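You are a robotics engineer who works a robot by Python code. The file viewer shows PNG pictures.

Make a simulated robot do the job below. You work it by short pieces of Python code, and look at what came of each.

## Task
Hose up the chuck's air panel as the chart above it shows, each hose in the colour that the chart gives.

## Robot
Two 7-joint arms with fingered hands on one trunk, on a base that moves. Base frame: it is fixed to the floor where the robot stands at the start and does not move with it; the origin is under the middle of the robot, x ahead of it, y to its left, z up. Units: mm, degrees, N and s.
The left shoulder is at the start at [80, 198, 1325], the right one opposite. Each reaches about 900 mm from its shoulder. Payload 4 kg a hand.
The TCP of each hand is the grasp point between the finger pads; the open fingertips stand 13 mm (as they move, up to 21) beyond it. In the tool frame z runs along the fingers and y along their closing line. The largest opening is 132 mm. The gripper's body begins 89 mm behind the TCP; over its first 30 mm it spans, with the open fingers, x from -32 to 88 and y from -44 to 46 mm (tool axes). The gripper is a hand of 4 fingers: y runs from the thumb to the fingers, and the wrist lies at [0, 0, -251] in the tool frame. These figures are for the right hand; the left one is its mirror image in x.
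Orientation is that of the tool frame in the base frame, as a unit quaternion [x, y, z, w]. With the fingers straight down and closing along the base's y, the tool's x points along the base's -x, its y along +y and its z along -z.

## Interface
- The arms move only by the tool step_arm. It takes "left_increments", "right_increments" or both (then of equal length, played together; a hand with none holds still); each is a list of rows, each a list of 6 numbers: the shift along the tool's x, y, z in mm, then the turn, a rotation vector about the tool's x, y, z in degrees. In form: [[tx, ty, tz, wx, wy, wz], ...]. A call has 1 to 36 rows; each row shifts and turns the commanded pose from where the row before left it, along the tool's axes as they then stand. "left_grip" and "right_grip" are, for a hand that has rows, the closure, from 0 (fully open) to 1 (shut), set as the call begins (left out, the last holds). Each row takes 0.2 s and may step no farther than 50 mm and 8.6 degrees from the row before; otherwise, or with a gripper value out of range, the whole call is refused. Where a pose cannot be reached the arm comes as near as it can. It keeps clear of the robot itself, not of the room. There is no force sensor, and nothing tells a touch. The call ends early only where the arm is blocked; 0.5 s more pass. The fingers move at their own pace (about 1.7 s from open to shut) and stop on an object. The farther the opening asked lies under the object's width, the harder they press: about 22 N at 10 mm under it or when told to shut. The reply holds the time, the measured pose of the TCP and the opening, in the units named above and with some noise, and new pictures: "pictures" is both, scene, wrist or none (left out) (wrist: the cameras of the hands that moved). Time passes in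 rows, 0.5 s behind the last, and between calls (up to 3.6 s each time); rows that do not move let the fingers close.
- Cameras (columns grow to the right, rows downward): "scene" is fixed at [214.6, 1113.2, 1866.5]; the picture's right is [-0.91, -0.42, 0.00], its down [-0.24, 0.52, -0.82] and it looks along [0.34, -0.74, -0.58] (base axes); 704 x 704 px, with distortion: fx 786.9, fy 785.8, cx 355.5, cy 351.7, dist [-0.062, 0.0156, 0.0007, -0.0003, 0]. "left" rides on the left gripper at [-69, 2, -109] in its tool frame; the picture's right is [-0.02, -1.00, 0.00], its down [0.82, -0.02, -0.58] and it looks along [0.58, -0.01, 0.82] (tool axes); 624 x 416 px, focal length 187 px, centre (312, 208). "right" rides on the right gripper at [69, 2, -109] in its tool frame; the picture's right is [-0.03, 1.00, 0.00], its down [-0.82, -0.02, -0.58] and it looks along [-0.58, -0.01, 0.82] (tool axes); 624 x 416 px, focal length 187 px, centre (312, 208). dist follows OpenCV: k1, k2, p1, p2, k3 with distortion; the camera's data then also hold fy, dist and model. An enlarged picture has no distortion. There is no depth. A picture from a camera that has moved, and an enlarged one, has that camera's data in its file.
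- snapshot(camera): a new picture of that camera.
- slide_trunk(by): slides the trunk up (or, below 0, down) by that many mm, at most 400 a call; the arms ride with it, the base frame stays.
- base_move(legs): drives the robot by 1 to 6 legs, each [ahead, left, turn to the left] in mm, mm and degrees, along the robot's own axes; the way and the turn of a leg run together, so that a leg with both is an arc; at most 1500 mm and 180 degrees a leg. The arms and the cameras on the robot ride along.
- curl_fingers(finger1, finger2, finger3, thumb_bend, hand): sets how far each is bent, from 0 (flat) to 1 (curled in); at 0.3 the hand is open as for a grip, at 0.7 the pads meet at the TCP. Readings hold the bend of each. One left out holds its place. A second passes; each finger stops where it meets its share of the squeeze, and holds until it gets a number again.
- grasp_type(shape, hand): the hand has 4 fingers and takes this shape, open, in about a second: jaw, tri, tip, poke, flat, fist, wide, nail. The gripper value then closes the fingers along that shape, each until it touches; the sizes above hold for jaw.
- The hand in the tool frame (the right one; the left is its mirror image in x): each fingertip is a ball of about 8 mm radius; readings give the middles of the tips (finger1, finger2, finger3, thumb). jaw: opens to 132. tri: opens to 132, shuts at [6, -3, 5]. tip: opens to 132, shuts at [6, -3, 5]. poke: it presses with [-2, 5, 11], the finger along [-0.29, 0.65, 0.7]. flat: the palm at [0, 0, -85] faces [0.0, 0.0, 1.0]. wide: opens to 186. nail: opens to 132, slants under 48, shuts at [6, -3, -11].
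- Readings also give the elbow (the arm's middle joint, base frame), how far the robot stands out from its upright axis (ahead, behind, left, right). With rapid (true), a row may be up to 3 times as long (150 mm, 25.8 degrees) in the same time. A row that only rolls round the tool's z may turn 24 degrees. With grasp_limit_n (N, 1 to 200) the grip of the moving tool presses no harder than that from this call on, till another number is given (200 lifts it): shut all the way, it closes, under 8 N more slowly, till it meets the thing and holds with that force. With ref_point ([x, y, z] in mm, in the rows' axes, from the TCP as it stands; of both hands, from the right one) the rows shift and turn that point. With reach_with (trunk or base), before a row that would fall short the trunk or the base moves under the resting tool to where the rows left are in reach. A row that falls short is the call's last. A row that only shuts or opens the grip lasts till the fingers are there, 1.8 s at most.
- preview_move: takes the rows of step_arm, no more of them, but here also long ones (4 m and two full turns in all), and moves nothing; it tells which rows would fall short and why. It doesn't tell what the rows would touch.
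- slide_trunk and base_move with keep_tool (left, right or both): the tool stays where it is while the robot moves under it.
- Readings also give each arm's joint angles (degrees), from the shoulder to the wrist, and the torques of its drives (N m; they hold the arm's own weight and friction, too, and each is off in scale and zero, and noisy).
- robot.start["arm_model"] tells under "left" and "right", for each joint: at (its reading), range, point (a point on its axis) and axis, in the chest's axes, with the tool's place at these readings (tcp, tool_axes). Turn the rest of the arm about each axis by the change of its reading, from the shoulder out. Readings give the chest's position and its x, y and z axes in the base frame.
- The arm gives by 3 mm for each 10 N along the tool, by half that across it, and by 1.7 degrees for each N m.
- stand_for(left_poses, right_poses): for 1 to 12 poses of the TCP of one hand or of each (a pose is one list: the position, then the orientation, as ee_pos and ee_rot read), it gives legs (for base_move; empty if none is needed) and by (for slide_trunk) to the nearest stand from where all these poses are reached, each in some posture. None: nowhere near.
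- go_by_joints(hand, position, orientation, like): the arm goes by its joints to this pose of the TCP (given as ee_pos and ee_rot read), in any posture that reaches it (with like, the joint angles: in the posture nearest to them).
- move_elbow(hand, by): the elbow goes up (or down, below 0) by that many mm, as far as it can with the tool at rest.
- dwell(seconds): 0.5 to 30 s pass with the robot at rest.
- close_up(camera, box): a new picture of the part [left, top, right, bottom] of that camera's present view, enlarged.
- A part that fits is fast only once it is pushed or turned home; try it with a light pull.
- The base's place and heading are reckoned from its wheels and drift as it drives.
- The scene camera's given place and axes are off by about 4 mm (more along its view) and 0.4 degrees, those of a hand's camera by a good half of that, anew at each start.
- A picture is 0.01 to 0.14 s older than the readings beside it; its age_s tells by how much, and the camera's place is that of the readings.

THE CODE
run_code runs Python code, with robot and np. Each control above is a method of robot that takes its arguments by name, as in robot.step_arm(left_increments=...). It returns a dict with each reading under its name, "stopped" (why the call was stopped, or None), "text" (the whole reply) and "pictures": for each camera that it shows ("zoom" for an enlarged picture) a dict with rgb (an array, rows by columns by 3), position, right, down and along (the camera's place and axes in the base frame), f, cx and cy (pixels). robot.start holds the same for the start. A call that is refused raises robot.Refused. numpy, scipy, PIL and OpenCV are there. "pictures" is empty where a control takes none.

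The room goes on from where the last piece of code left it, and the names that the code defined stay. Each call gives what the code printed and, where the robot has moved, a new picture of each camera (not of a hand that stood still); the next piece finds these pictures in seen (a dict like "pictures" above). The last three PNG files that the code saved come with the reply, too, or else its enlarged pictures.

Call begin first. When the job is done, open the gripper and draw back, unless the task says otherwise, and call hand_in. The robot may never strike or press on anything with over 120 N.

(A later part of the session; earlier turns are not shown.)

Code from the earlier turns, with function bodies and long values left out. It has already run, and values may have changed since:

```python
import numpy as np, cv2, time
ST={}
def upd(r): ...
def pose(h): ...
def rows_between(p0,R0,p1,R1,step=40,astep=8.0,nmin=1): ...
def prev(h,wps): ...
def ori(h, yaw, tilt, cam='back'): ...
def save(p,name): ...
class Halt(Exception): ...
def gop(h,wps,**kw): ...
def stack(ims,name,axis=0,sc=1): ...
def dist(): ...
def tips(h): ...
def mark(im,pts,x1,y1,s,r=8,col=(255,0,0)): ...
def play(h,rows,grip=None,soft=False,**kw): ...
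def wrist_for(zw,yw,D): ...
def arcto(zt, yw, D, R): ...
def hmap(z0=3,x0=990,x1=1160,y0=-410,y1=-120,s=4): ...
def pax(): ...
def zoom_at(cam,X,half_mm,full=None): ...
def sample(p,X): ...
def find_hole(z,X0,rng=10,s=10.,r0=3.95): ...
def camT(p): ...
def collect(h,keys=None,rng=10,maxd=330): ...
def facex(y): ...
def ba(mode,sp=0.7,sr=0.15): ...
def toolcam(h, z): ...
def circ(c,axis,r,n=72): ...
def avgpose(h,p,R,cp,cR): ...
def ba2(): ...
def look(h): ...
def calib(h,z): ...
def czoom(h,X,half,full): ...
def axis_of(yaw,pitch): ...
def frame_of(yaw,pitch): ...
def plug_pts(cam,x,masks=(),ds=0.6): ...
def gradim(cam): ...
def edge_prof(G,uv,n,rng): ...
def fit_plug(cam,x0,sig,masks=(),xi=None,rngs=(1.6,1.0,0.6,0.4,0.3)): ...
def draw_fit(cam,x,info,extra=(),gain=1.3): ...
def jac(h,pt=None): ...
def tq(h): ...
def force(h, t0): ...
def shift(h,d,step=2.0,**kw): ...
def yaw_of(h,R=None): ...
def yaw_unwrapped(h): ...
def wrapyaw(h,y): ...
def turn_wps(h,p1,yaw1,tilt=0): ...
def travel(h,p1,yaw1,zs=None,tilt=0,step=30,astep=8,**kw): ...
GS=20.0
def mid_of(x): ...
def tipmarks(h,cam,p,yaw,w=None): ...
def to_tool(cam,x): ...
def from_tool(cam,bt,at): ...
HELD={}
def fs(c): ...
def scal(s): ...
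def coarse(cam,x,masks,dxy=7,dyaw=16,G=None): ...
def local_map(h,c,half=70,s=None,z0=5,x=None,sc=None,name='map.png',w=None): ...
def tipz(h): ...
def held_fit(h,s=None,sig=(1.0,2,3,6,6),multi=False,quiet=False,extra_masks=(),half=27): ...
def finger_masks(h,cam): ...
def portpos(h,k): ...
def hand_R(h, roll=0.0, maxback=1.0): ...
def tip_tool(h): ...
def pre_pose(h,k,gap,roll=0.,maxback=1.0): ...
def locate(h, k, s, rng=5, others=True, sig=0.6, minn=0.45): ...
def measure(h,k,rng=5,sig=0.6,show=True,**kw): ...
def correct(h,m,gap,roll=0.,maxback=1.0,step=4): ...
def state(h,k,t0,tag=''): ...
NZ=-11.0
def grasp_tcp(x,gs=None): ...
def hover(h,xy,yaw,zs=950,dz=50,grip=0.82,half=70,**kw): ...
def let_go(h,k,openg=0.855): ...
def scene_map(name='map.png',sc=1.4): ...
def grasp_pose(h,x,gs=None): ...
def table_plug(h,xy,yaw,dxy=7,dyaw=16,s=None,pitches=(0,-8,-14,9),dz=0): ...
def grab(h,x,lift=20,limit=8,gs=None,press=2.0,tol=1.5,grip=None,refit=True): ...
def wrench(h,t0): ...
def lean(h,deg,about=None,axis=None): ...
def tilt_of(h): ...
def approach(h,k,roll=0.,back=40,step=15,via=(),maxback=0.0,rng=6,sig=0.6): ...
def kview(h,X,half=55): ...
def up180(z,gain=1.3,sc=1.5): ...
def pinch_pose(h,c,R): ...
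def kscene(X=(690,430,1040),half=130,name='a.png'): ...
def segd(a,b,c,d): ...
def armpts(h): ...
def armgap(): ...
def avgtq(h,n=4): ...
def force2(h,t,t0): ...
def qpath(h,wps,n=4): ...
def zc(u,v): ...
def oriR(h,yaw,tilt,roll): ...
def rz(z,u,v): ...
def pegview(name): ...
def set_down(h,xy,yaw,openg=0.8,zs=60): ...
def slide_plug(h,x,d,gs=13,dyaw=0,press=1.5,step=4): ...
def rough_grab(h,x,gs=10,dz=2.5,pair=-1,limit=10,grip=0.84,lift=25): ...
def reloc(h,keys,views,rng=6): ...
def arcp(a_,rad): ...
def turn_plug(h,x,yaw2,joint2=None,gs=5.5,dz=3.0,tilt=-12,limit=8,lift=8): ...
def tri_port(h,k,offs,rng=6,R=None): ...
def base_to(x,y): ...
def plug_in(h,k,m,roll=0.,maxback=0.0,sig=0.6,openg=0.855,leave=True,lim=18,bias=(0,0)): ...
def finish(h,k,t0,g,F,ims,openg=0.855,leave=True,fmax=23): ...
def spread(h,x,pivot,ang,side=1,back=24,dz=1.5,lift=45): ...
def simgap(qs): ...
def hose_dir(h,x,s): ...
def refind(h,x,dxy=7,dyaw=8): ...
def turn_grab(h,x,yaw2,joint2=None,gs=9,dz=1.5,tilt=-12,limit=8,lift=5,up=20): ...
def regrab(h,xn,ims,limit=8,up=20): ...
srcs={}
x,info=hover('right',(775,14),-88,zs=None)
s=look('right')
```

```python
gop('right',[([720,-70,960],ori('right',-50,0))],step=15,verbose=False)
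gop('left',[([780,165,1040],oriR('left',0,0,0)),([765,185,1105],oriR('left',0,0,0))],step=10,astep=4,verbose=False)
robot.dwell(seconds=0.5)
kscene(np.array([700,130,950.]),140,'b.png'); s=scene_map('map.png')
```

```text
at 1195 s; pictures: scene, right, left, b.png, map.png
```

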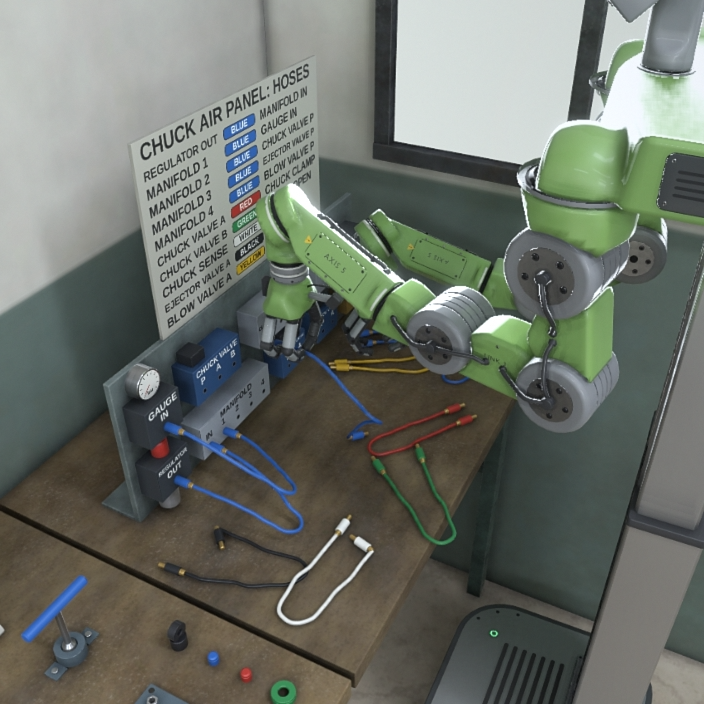

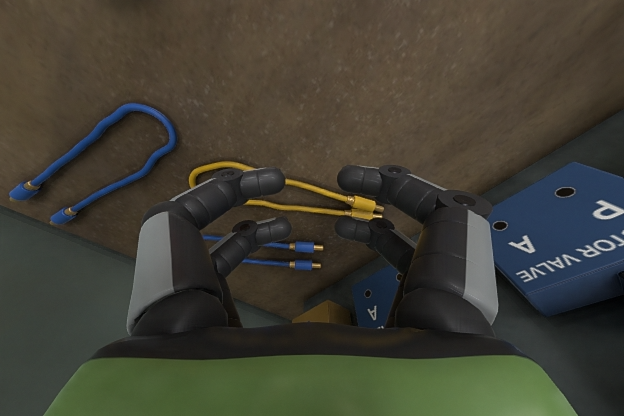

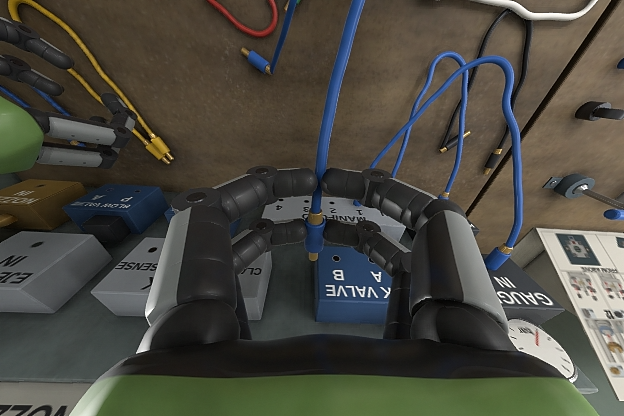

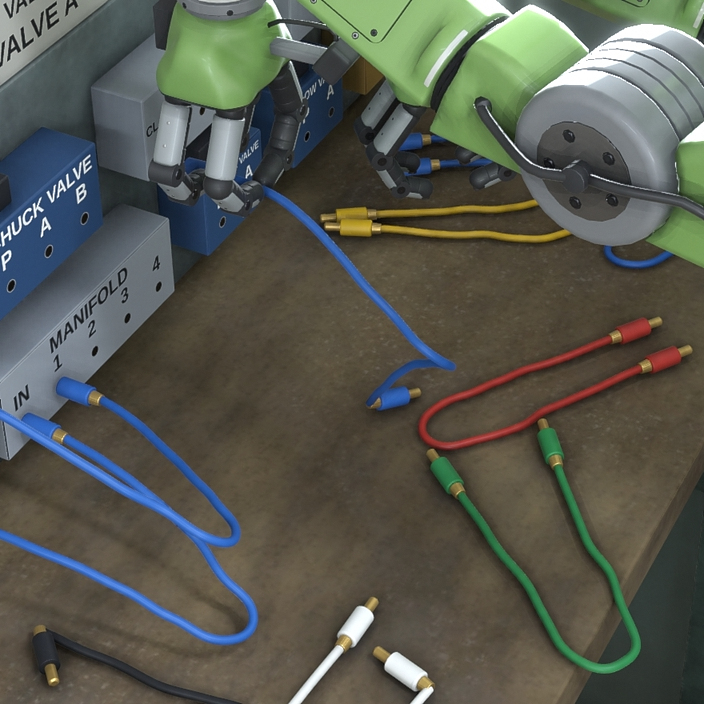

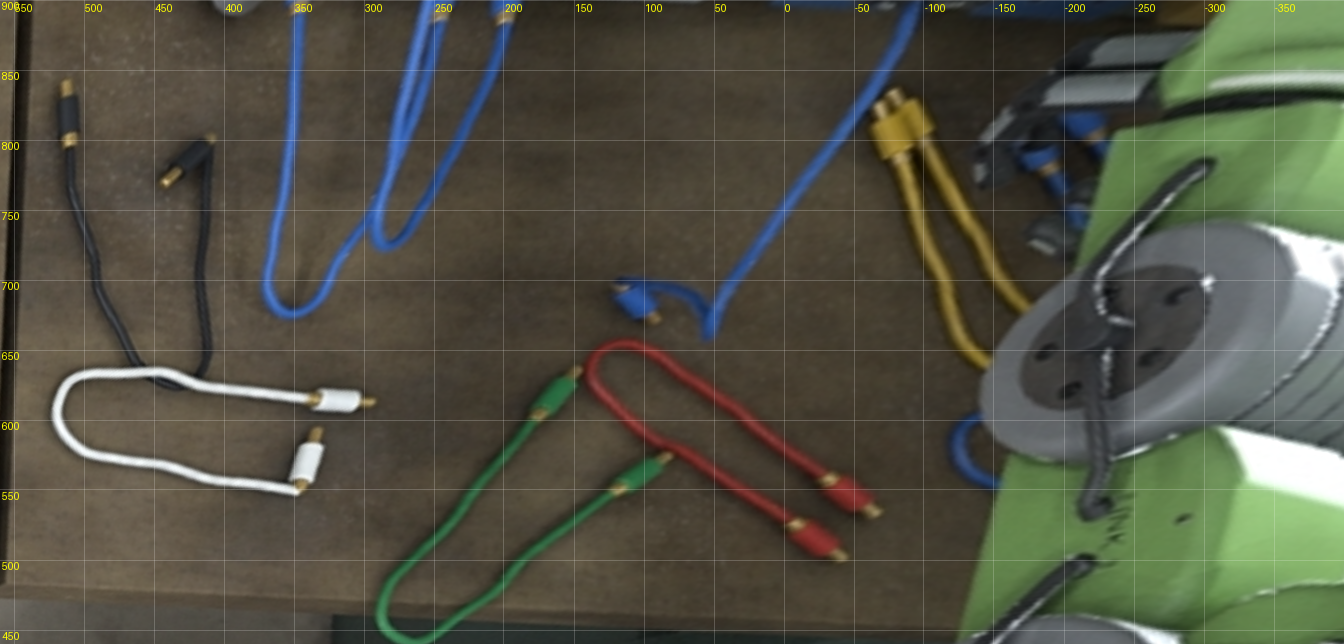

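```python
print({k:ST[k] for k in ST if 'trunk' in k or 'chest' in k})
print(prev('left',[([765,120,1235],oriR('left',0,0,0))]))
print(prev('left',[([765,120,1235],oriR('left',0,10,0))]))
print(qpath('left',[([765,120,1235],oriR('left',0,0,0))],4))
```

```text
{'trunk travel left (down, up)': [-842.0, -2.0], 'chest position': [255.6, 91.4, 1432.2], 'chest axes': [[0.9999, -0.0136, -0.002], [0.0136, 0.9999, 0.0001], [0.002, -0.0001, 1.0]]}
left hand would fall short: row 1 (row 1: joint 3, 6 at its end (1 is at the shoulder); short by 66.0 mm and 0.0 degrees; no clear posture reaches the last pose from here; it does with the base 0.0 mm ahead and 100.0 to the left; it does with the tool turned by [21.0, -21.0, 0.0] degrees about the base axes; with reach_with the robot looks for a place from which the rows are in reach)
left fingertips at the last pose, as now bent (base frame): [[747.0, 112.0, 1246.0], [783.0, 107.0, 1247.0], [783.0, 132.0, 1246.0], [746.0, 129.0, 1246.0]]
left hand would fall short: row 1 (row 1: joint 3, 6 at its end (1 is at the shoulder); short by 37.0 mm and 2.0 degrees; no clear posture reaches the last pose from here; it does with the base 0.0 mm ahead and 100.0 to the left; it does with the tool turned by [10.0, -11.0, 2.0] degrees about the base axes; with reach_with the robot looks for a place from which the rows are in reach)
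left fingertips at the last pose, as now bent (base frame): [[745.0, 112.0, 1243.0], [781.0, 107.0, 1250.0], [781.0, 132.0, 1249.0], [744.0, 129.0, 1243.0]]
[[ -14.54   -5.75   93.     27.7    64.79 -153.57  -10.2     0.  ]
 [ -16.58   -0.44   93.     25.36   72.39 -162.     -0.46    4.75]
 [ -18.58    8.55   93.     16.29   72.42 -162.      1.67   17.86]
 [ -20.54   19.84   93.      4.     72.45 -162.      3.76   24.71]]
at 1195 s; pictures: scene
```

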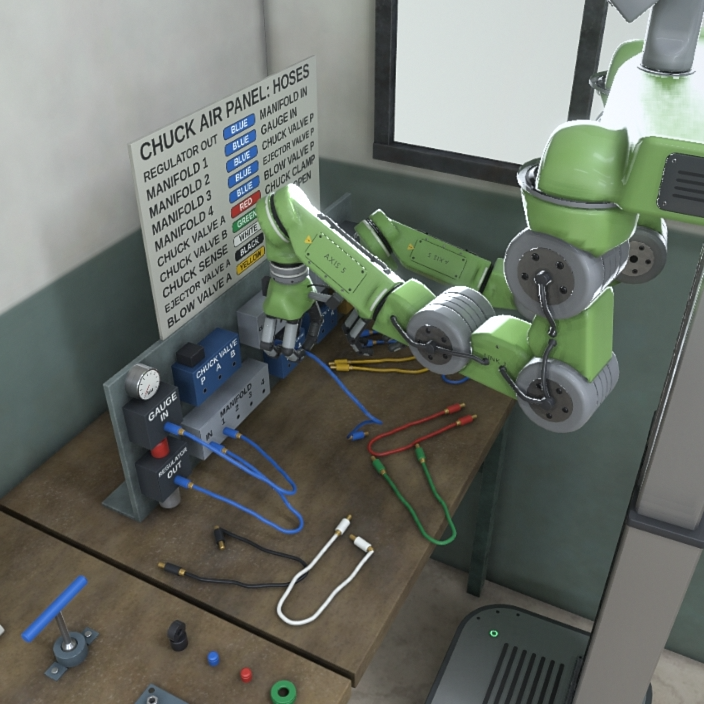

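```python
w=[([790,170,1170],oriR('left',0,15,0)),([805,160,1240],oriR('left',0,30,0))]
print(prev('left',w)[:200]); print(qpath('left',w,2))
gop('left',w,step=10,astep=3,verbose=False)
upd(robot.dwell(seconds=1.0))
kscene(np.array([720,130,1050.]),150,'b.png')
print(armgap())
```

```text
every row is in reach
left fingertips at the last pose, as now bent (base frame): [[784.0, 152.0, 1241.0], [814.0, 147.0, 1260.0], [815.0, 172.0, 1259.0], [783.0, 169.0, 1240.0]]
[[ -14.16  -11.66   90.89   39.52   55.84 -145.21  -18.24    0.  ]
 [ -16.01  -12.98   91.14   46.44   51.2  -142.38  -19.57    0.  ]
 [ -17.74  -14.64   91.48   53.68   46.54 -139.93  -21.29    0.  ]
 [ -19.58  -15.14   90.77   60.4    41.19 -136.86  -23.65    0.  ]]
(np.float64(243.2428673657662), array([ 793.1 ,  159.06, 1257.7 ]), array([ 720.31,  -68.64, 1212.74]), 5, 3)
at 1200 s; pictures: scene, left, b.png
```

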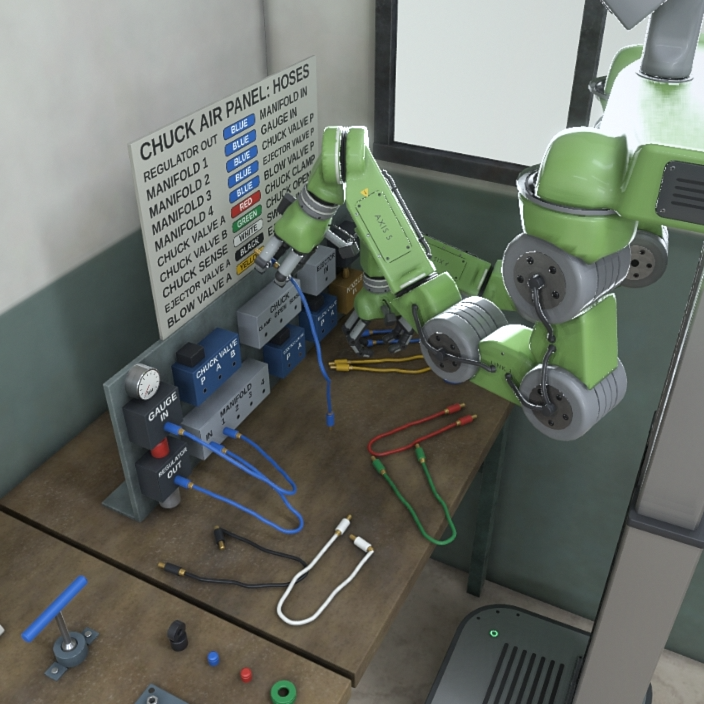

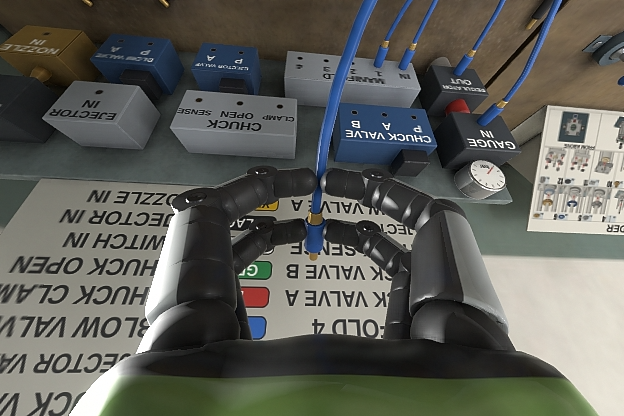

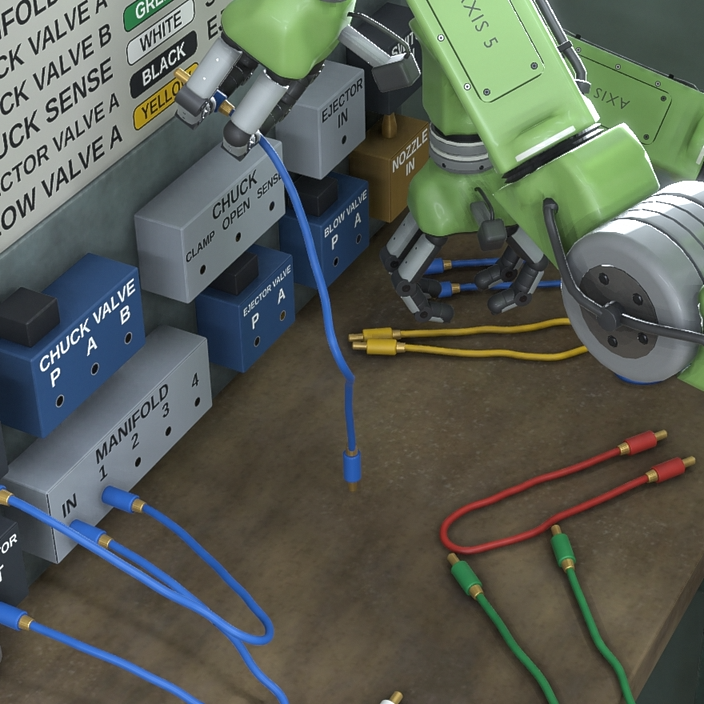

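```python
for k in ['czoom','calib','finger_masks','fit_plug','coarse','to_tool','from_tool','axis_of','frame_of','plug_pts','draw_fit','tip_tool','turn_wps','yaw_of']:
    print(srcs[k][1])
for yw in (-90,-110,-130,-70):
    w=[([720,-70,1000],ori('right',yw,-30)),([720,0,1000],ori('right',yw,-90)),([740,120,990],ori('right',yw,-90))]
    print(yw,prev('right',w)[:160]); print(qpath('right',w,1))
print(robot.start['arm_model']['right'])
```

```text
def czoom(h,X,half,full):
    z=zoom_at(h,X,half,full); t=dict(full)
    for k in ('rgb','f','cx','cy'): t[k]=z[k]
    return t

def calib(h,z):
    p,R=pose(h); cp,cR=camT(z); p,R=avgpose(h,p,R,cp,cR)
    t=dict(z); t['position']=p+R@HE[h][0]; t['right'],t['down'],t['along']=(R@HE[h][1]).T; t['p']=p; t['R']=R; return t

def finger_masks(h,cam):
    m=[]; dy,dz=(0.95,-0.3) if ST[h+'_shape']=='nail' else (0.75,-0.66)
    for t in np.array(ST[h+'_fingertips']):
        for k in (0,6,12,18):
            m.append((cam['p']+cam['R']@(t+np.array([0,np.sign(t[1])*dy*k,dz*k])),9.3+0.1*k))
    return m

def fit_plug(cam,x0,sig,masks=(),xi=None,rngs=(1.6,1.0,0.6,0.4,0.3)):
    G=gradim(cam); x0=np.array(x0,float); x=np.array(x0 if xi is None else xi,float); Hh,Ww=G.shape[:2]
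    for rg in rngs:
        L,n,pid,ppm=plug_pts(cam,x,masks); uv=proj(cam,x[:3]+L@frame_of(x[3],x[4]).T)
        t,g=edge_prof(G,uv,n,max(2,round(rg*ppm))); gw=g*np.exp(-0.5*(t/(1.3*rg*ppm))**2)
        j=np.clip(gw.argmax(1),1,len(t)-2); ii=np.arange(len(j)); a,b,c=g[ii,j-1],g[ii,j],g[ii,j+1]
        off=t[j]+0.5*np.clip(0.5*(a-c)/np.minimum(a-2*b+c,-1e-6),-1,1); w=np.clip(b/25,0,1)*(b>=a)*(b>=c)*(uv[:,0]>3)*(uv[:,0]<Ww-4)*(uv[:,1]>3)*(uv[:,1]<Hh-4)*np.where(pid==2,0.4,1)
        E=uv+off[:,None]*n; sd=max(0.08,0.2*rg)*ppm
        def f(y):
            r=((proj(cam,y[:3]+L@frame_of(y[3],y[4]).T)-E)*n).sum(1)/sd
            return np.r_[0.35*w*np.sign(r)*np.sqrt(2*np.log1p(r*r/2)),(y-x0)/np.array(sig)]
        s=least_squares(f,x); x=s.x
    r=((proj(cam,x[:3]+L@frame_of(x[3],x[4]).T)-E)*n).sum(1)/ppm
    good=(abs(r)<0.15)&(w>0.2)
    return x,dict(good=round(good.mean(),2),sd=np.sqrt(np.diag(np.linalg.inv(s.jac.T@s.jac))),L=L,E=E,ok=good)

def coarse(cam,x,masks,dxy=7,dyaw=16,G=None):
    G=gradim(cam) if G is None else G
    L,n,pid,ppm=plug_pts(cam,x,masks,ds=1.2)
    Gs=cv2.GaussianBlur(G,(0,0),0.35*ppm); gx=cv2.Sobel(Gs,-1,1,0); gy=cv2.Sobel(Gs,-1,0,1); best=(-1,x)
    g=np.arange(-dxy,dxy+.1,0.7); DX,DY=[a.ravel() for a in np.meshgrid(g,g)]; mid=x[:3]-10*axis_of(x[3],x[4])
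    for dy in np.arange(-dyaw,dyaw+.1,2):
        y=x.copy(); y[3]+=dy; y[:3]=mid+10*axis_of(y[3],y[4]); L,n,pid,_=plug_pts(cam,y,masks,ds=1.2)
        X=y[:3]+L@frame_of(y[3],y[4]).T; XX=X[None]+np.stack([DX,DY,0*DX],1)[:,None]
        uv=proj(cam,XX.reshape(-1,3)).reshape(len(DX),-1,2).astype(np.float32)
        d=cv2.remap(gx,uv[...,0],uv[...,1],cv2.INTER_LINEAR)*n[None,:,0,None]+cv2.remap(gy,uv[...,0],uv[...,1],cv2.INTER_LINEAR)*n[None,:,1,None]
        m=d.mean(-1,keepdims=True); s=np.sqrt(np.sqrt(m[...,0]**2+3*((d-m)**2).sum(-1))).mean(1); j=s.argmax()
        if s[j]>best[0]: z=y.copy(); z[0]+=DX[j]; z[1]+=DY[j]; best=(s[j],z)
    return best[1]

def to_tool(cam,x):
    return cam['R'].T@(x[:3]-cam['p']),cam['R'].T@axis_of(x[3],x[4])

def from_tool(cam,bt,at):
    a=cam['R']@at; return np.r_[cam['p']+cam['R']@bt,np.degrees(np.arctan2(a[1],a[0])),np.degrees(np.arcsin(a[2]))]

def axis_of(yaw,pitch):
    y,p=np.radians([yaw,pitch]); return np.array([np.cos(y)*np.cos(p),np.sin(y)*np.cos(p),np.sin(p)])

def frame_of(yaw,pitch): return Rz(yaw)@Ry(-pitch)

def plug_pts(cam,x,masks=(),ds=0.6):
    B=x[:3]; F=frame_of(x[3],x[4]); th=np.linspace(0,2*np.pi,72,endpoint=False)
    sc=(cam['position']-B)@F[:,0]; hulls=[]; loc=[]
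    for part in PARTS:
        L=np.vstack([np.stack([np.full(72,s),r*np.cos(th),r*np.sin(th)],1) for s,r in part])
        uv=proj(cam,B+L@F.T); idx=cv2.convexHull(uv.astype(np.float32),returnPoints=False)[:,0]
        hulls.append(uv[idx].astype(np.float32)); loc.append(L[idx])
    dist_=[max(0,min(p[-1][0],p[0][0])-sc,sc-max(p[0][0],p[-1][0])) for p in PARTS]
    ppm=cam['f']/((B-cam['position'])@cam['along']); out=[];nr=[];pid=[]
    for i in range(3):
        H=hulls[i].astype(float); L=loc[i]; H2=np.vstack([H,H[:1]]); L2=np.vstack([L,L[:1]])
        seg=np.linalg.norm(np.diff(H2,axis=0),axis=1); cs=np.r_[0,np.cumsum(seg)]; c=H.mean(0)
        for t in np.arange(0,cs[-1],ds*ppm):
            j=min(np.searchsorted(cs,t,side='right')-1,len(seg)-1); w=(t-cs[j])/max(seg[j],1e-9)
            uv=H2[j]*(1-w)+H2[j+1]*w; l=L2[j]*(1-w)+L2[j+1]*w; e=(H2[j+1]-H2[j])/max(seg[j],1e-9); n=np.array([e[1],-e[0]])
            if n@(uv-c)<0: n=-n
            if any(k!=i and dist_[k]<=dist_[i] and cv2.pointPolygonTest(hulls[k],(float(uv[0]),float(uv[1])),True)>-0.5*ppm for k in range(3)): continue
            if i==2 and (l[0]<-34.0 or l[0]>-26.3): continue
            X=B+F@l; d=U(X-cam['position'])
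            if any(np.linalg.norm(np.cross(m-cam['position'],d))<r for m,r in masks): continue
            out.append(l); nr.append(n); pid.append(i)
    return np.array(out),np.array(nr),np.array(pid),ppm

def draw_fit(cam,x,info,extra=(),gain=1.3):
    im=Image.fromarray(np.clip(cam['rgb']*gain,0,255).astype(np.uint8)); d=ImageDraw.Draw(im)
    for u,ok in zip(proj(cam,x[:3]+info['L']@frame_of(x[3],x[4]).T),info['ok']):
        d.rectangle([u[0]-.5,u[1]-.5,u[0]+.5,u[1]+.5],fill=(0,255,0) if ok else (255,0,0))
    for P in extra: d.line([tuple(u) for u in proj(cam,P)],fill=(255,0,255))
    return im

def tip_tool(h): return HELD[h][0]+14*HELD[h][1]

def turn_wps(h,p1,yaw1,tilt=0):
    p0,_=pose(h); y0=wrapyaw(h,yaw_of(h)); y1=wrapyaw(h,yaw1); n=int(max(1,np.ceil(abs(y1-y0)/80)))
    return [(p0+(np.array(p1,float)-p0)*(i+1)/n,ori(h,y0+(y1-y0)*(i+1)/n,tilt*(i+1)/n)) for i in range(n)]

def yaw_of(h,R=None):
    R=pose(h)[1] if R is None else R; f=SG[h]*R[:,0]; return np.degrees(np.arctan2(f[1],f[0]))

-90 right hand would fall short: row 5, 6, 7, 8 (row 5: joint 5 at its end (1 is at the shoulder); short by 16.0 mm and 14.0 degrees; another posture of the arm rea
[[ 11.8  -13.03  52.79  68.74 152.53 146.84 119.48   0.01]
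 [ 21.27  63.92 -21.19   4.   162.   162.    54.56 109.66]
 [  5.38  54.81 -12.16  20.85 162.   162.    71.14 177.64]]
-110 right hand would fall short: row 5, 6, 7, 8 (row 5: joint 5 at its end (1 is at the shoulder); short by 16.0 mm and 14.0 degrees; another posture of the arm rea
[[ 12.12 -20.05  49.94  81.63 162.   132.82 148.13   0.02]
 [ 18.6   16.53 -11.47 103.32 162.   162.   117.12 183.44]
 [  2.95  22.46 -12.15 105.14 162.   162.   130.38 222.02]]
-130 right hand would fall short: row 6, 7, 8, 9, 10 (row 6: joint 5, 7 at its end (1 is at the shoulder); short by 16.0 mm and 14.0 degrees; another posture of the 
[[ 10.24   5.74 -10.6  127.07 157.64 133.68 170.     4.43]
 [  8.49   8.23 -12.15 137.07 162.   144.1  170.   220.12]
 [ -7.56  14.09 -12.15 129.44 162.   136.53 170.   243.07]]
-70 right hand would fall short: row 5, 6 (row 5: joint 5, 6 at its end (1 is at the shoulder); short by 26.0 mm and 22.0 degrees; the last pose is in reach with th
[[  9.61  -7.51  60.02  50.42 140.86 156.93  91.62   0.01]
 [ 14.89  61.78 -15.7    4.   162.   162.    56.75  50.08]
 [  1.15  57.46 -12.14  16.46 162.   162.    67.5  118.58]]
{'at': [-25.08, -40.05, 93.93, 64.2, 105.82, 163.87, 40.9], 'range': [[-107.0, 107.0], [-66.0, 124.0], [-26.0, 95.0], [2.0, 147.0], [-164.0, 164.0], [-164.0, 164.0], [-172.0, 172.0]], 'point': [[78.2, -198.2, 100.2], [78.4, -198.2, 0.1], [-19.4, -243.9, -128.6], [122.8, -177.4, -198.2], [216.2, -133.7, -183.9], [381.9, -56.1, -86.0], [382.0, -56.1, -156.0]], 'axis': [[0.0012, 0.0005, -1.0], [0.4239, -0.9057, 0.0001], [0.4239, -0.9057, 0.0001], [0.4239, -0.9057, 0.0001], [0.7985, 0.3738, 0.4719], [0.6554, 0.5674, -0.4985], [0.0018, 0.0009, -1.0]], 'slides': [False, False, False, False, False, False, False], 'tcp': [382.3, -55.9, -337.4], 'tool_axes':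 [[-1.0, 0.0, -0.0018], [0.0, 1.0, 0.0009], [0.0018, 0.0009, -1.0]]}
at 1201 s; pictures: scene
```

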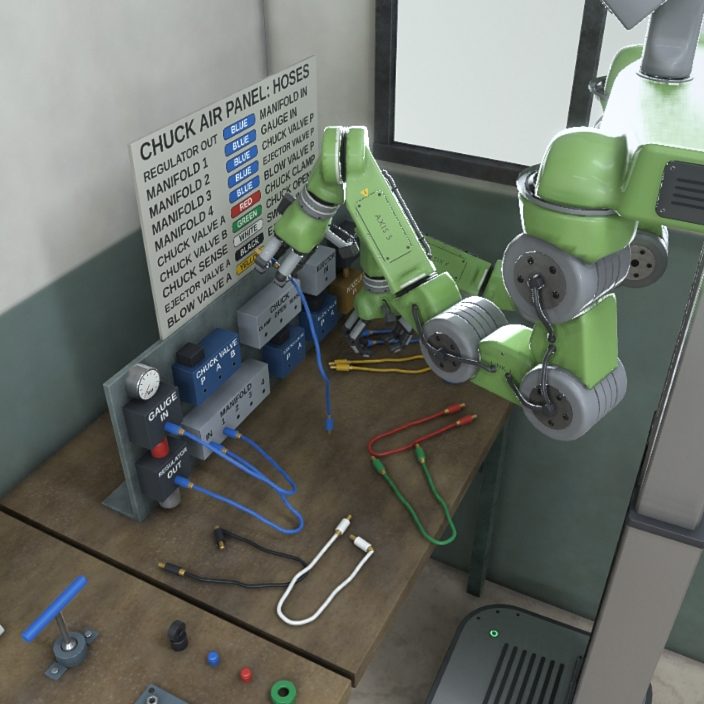

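```python
gop('right',[([690,-190,1000],ori('right',-60,0))],step=20,verbose=False)
gop('left',[([805,160,1262],oriR('left',0,32,0)),([805,10,1262],oriR('left',0,32,0))],step=8,astep=3,verbose=False)
upd(robot.dwell(seconds=3.0))
kscene(np.array([740,0,1000.]),120,'b.png')
print(armgap())
r=look('right'); save(r,'a.png')
```

```text
(np.float64(226.02219489007328), array([ 776.32,   10.51, 1310.41]), array([ 689.97, -190.29, 1252.88]), 5, 3)
at 1213 s; pictures: scene, right, left, b.png, a.png
```

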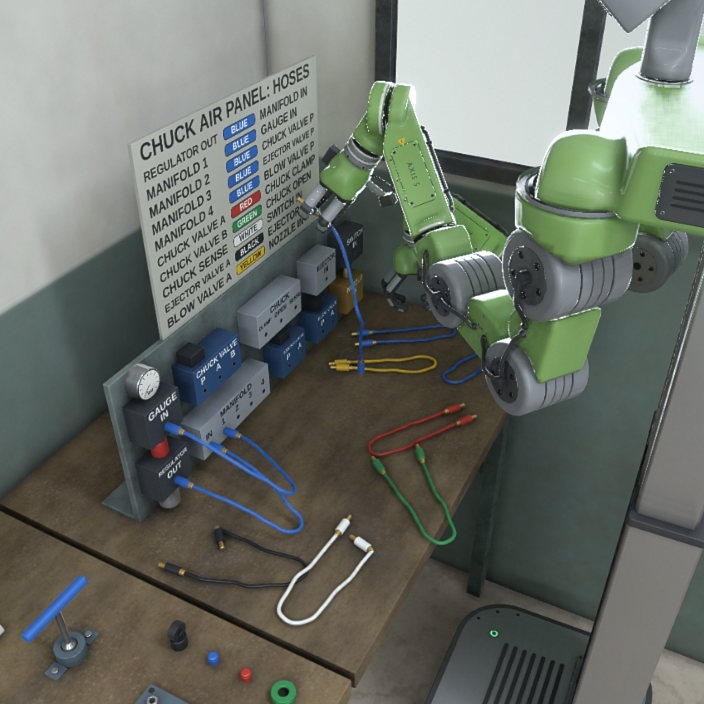

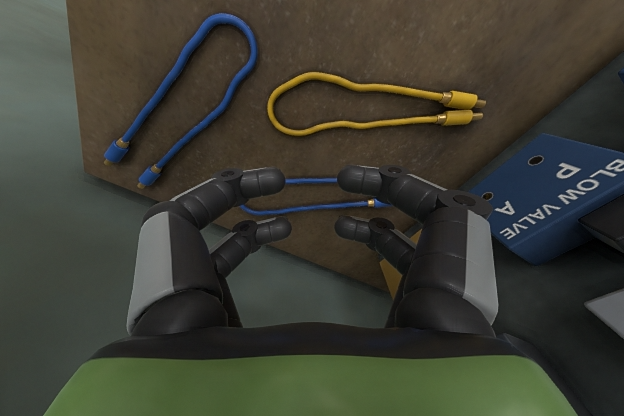

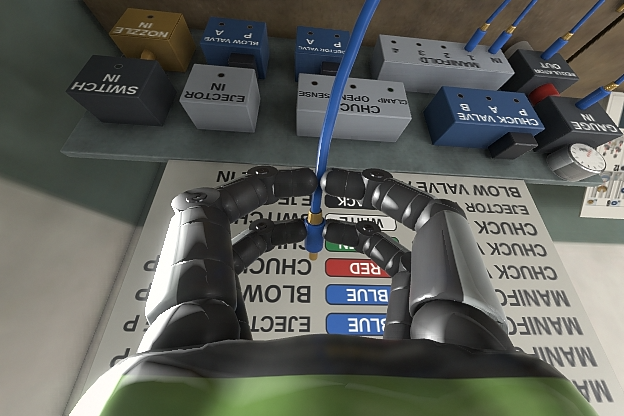

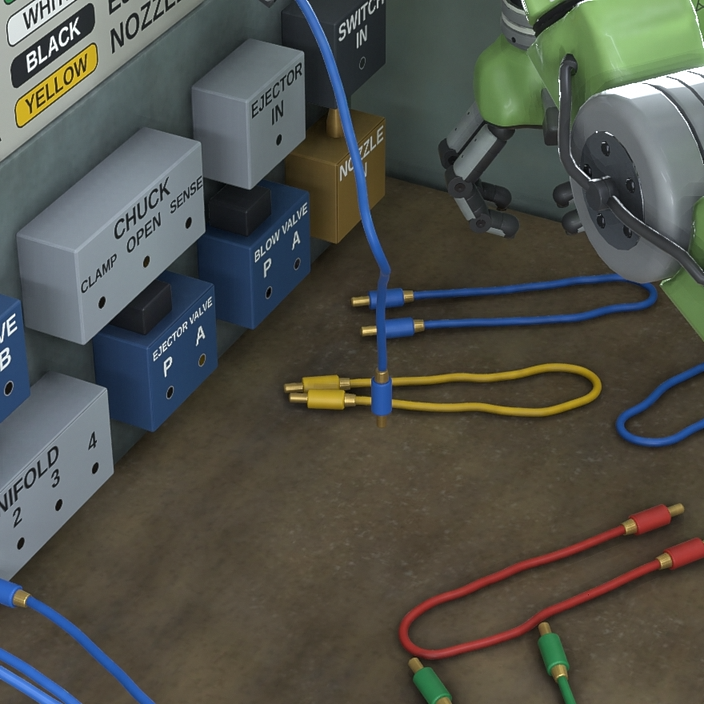

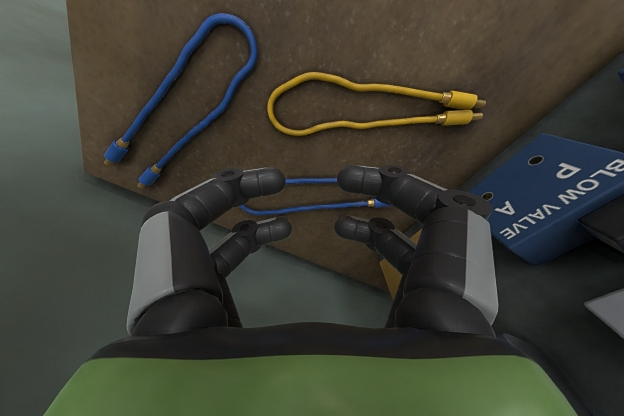

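```python
gop('left',[([818,-25,1262],oriR('left',0,32,0))],step=4,astep=3,verbose=False)
gop('left',[([818,-25,1215],oriR('left',0,32,0)),([816,10,1190],oriR('left',0,30,0)),([808,80,1150],oriR('left',-5,24,0))],step=6,astep=3,verbose=False)
kscene(np.array([740,30,980.]),120,'a.png')
gop('left',[([795,140,1085],oriR('left',-10,10,0))],step=6,astep=3,verbose=False)
kscene(np.array([720,80,960.]),120,'b.png')
```

```text
at 1229 s; pictures: scene, left, a.png, b.png
```

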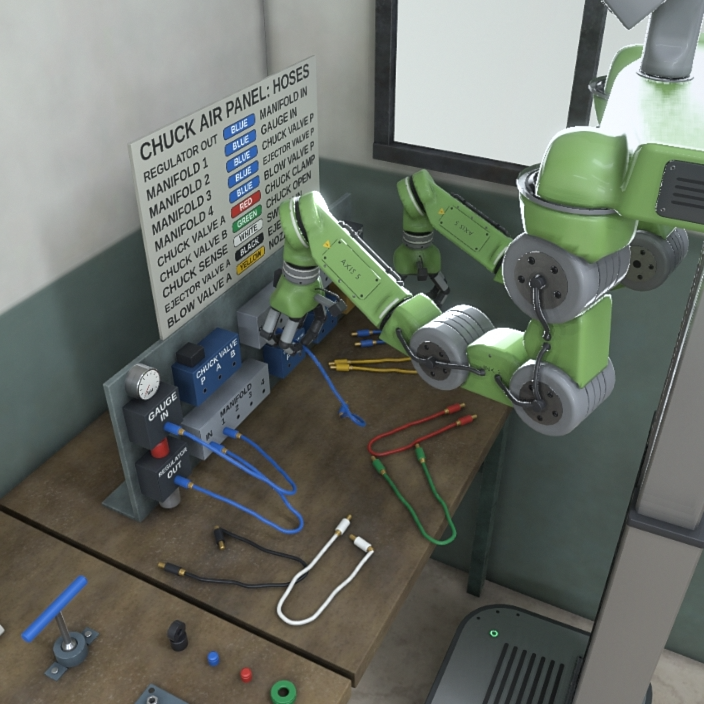

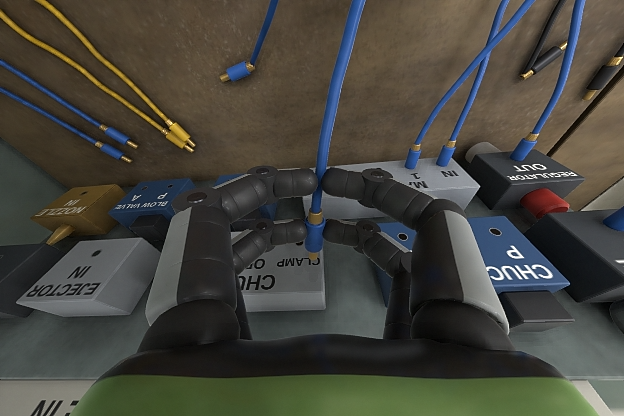

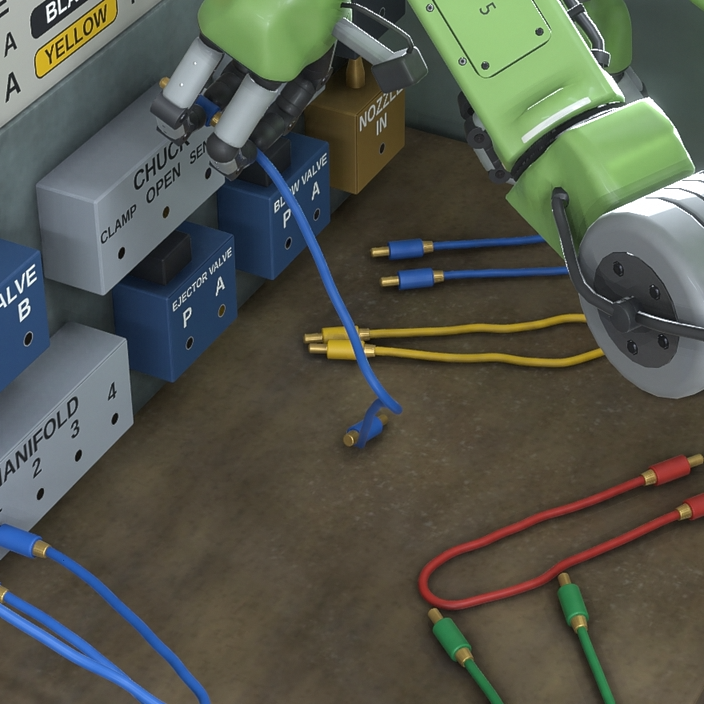

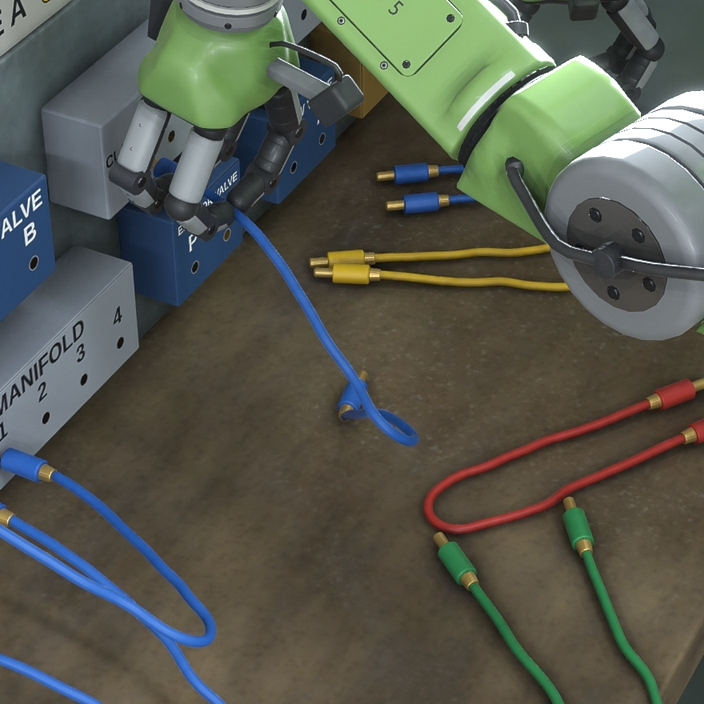

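```python
gop('left',[([785,185,1020],oriR('left',-10,3,0))],step=6,astep=3,verbose=False)
kscene(np.array([720,100,940.]),120,'a.png')
gop('left',[([778,198,975],oriR('left',-12,3,0))],step=6,astep=3,verbose=False)
kscene(np.array([720,100,940.]),120,'b.png')
s=look('left'); im=local_map('left',(730,90),half=110,s=s,x=None,name='map.png',sc=3)
```

```text
at 1236 s; pictures: scene, left, a.png, b.png, map.png
```

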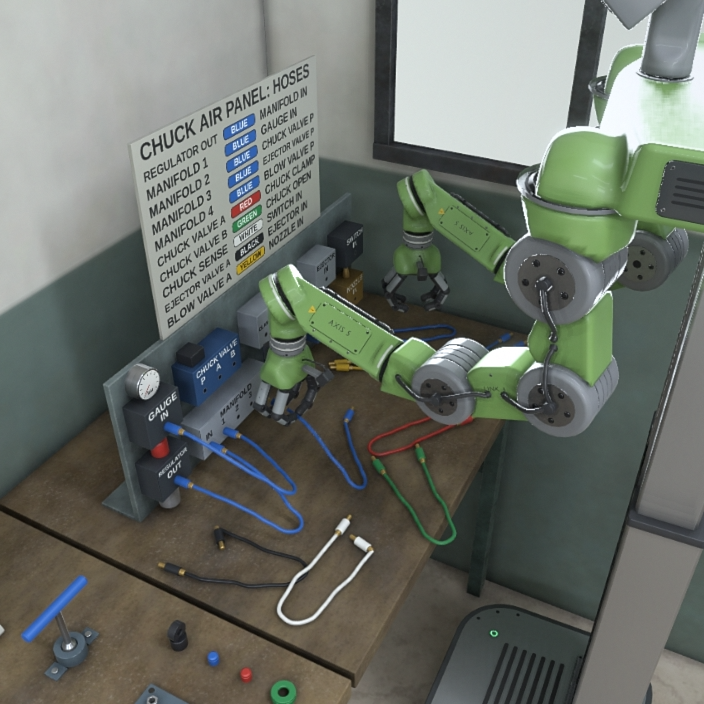

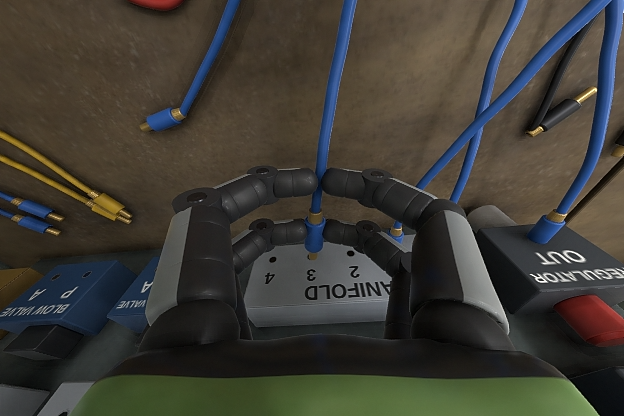

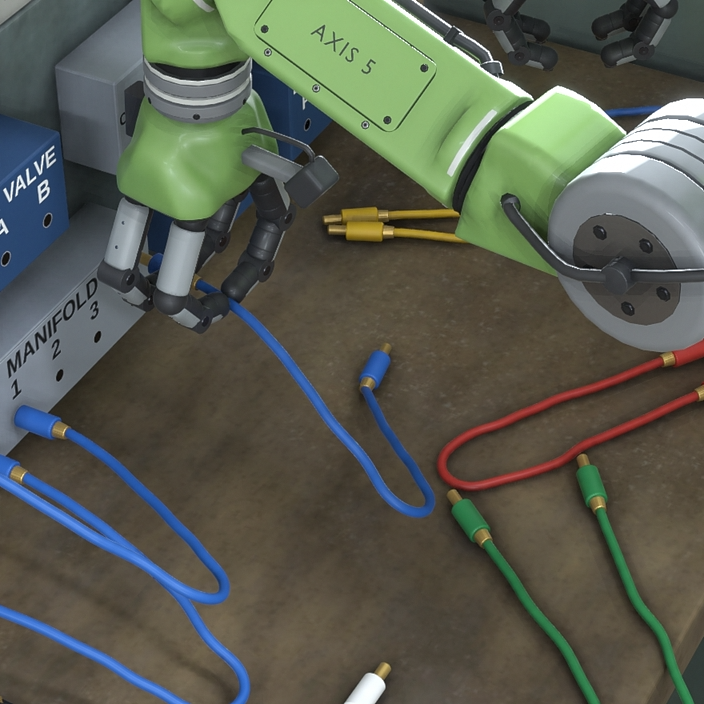

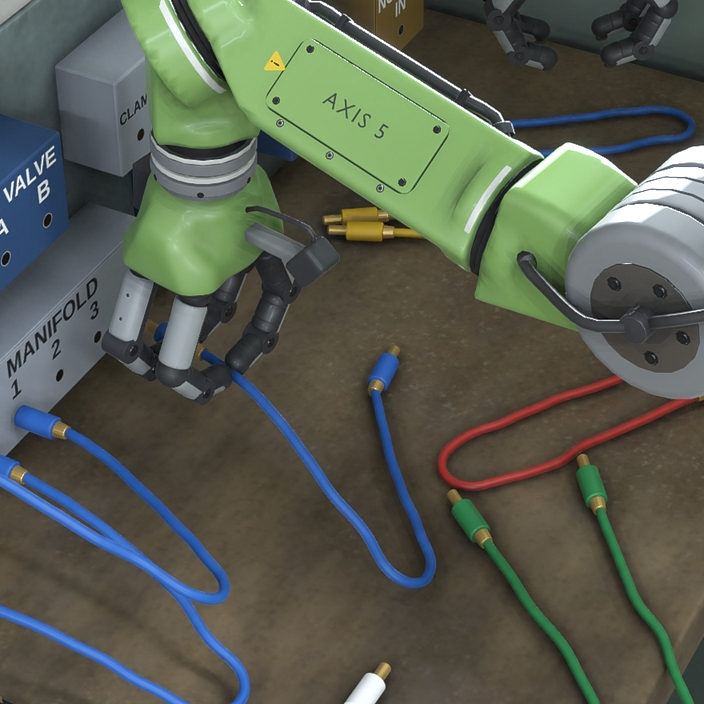

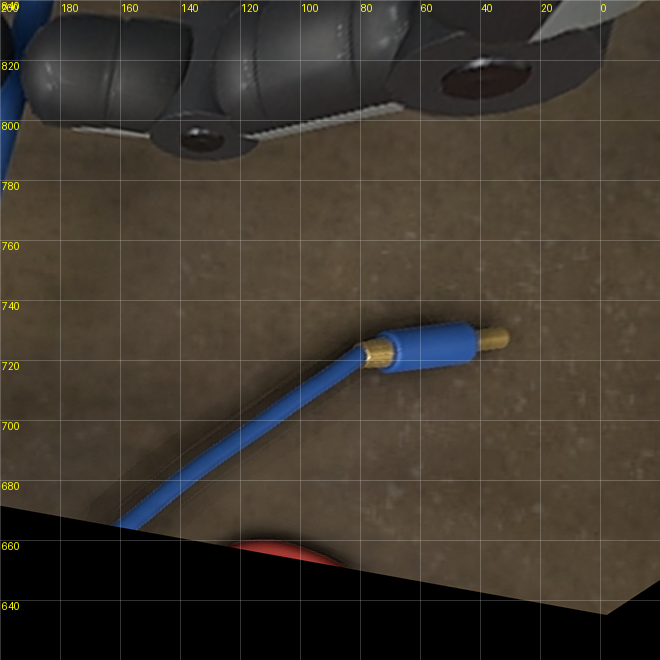

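```python
gop('left',[([792,222,975],oriR('left',-16,3,0))],step=4,astep=3,verbose=False)
s=look('left'); x,info,z=table_plug('left',(726,64),-83,dxy=14,s=s); print(x,info['good'])
open('/workdir/runs/start0/lib19.py','w').write('''
def grab2(h,x,dyaw=0.,lift=20,limit=8,press=2.0,tol=1.5,grip=0.82,refit=True):
    ims=[]
    def mod(x):
        c=x[:3]-GS*axis_of(x[3],x[4]); y=x.copy(); y[3]+=dyaw; y[4]=x[4] if x[4]<-6 else 0; y[:3]=c+GS*axis_of(y[3],y[4]); return y
    p,R1,ont=grasp_pose(h,mod(x)); gop(h,[(p+[0,0,22],R1)],step=10,astep=4,verbose=False,grip=grip)
    x2,info,z,s=refind(h,x,5,6); print('refit',x2,info['good']); ims.append(draw_fit(z,x2,info))
    if info['good']>0.5: x=x2
    elif refit: stack(ims,'fit.png',1); raise Halt('lost')
    p,R1,ont=grasp_pose(h,mod(x)); t0=tq(h); press=press if ont else 0.3
    play(h,rows_between(s['p'],s['R'],p+[0,0,15],R1,5,3)+rows_between(p+[0,0,15],R1,p+[0,0,-press],R1,3)); s=look(h); F=force(h,t0)
    for i in range(2):
        if F[2]>-2.0 and s['p'][2]>p[2]+(-0.3 if ont else 0.7):
            shift(h,[0,0,-1.2]); s=look(h); F=force(h,t0)
    print('down',s['p']-p,'F',F.round(1)); HELD[h]=to_tool(s,mod(x))
    if s['p'][2]-p[2]>tol: stack(ims,'fit.png',1); raise Halt('tips not down')
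    play(h,[[0]*6]*6,grip=1.0,grasp_limit_n=limit)
    xx,info,z=held_fit(h); ims.append(draw_fit(z,xx,info))
    if lift:
        shift(h,[0,0,lift+press],step=6); xx,info,z=held_fit(h); ims.append(draw_fit(z,xx,info))
    stack(ims,'fit.png',1)
    if info['good']<0.5: raise Halt('held fit poor')
''')
exec(open('/workdir/runs/start0/lib19.py').read())
xy=mid_of(x)[:2]
gop('right',[([705,-40,960],ori('right',-75,0))],step=20,verbose=False)
x,info=hover('right',xy,-76,zs=None,dz=45)
s=look('right'); print(hose_dir('right',x,s),armgap()[0])
```

```text
[735.94  64.25 888.28 -78.29   0.44] 0.03
plug [727.99  75.43 887.84 -90.5   -1.7 ] good 0.34
(np.float64(27.0), np.float64(3.528045344352722), np.float64(39.11058044433594)) 135.13448140634037
at 1242 s; pictures: scene, right, left, map.png
```

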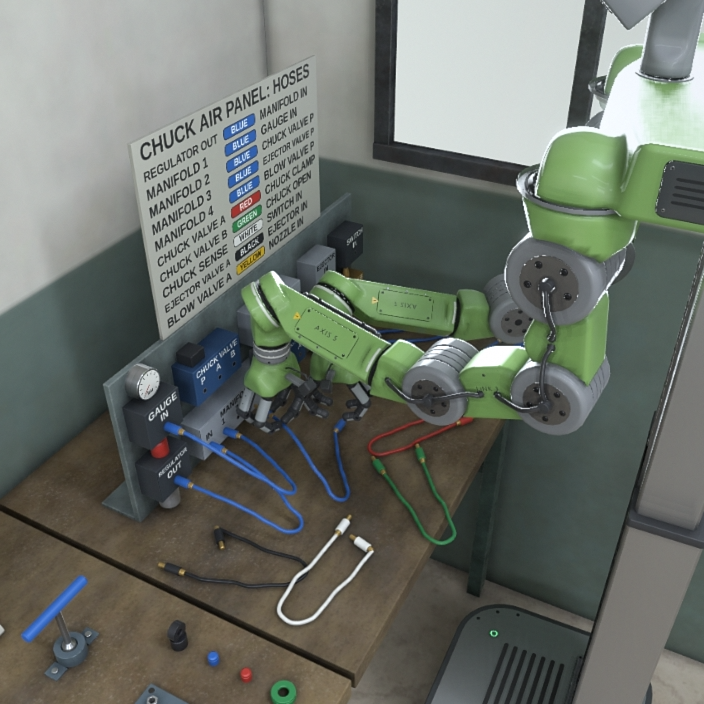

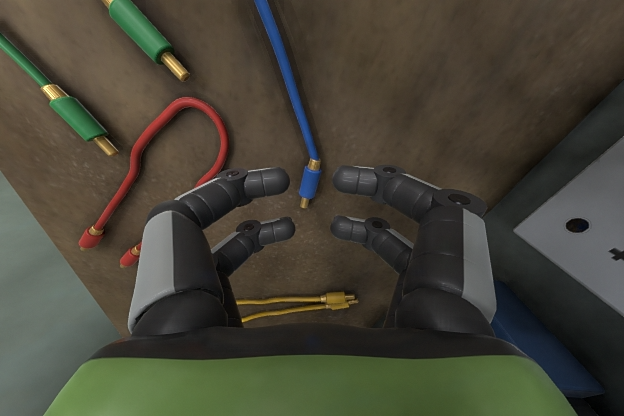

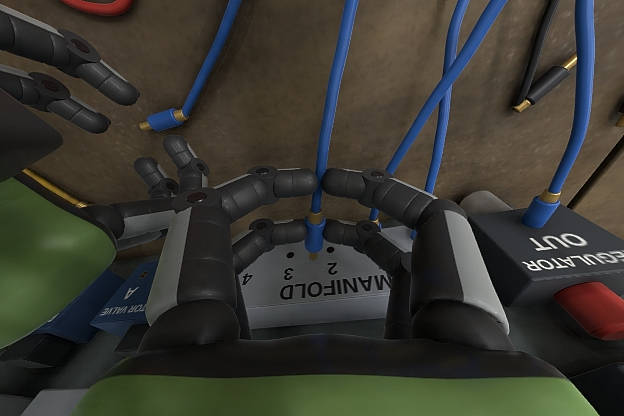

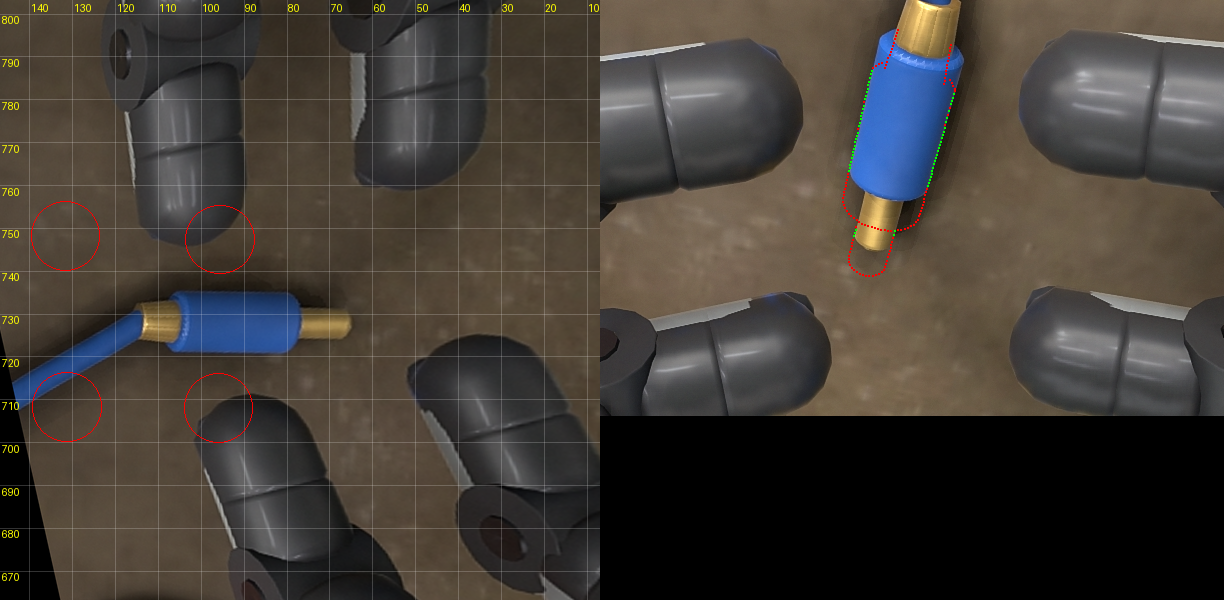

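```python
shift('left',[0,0,22],step=4)
s=look('right'); x,info,z=table_plug('right',(728,94),-90,dxy=8,s=s); print(x,info['good'],hose_dir('right',x,s))
if info['good']>0.55: grab2('right',x,dyaw=9)
else: save(draw_fit(z,x,info),'fit.png')
print(armgap()[0])
```

```text
[723.06  82.03 888.16 -90.62  -0.18] 0.82 (np.float64(33.0), np.float64(6.271490287780761), np.float64(40.0))
refit [722.88  82.98 887.93 -90.62  -0.16] 0.74
down [ 0.17 -1.62 -0.79] F [ 0.4  0.1 -1.4]
held: shoulder [-37.88  -1.74 -11.19] yaw -6.8 pitch 0.0 good 0.73 tips [  7.1  13.3 -13.3  -9.6]
held: shoulder [-39.22  -1.6   -9.81] yaw -6.3 pitch -0.0 good 0.73 tips [  7.1  13.3 -13.3  -9.6]
123.51267188037956
at 1251 s; pictures: scene, right, left, fit.png
```

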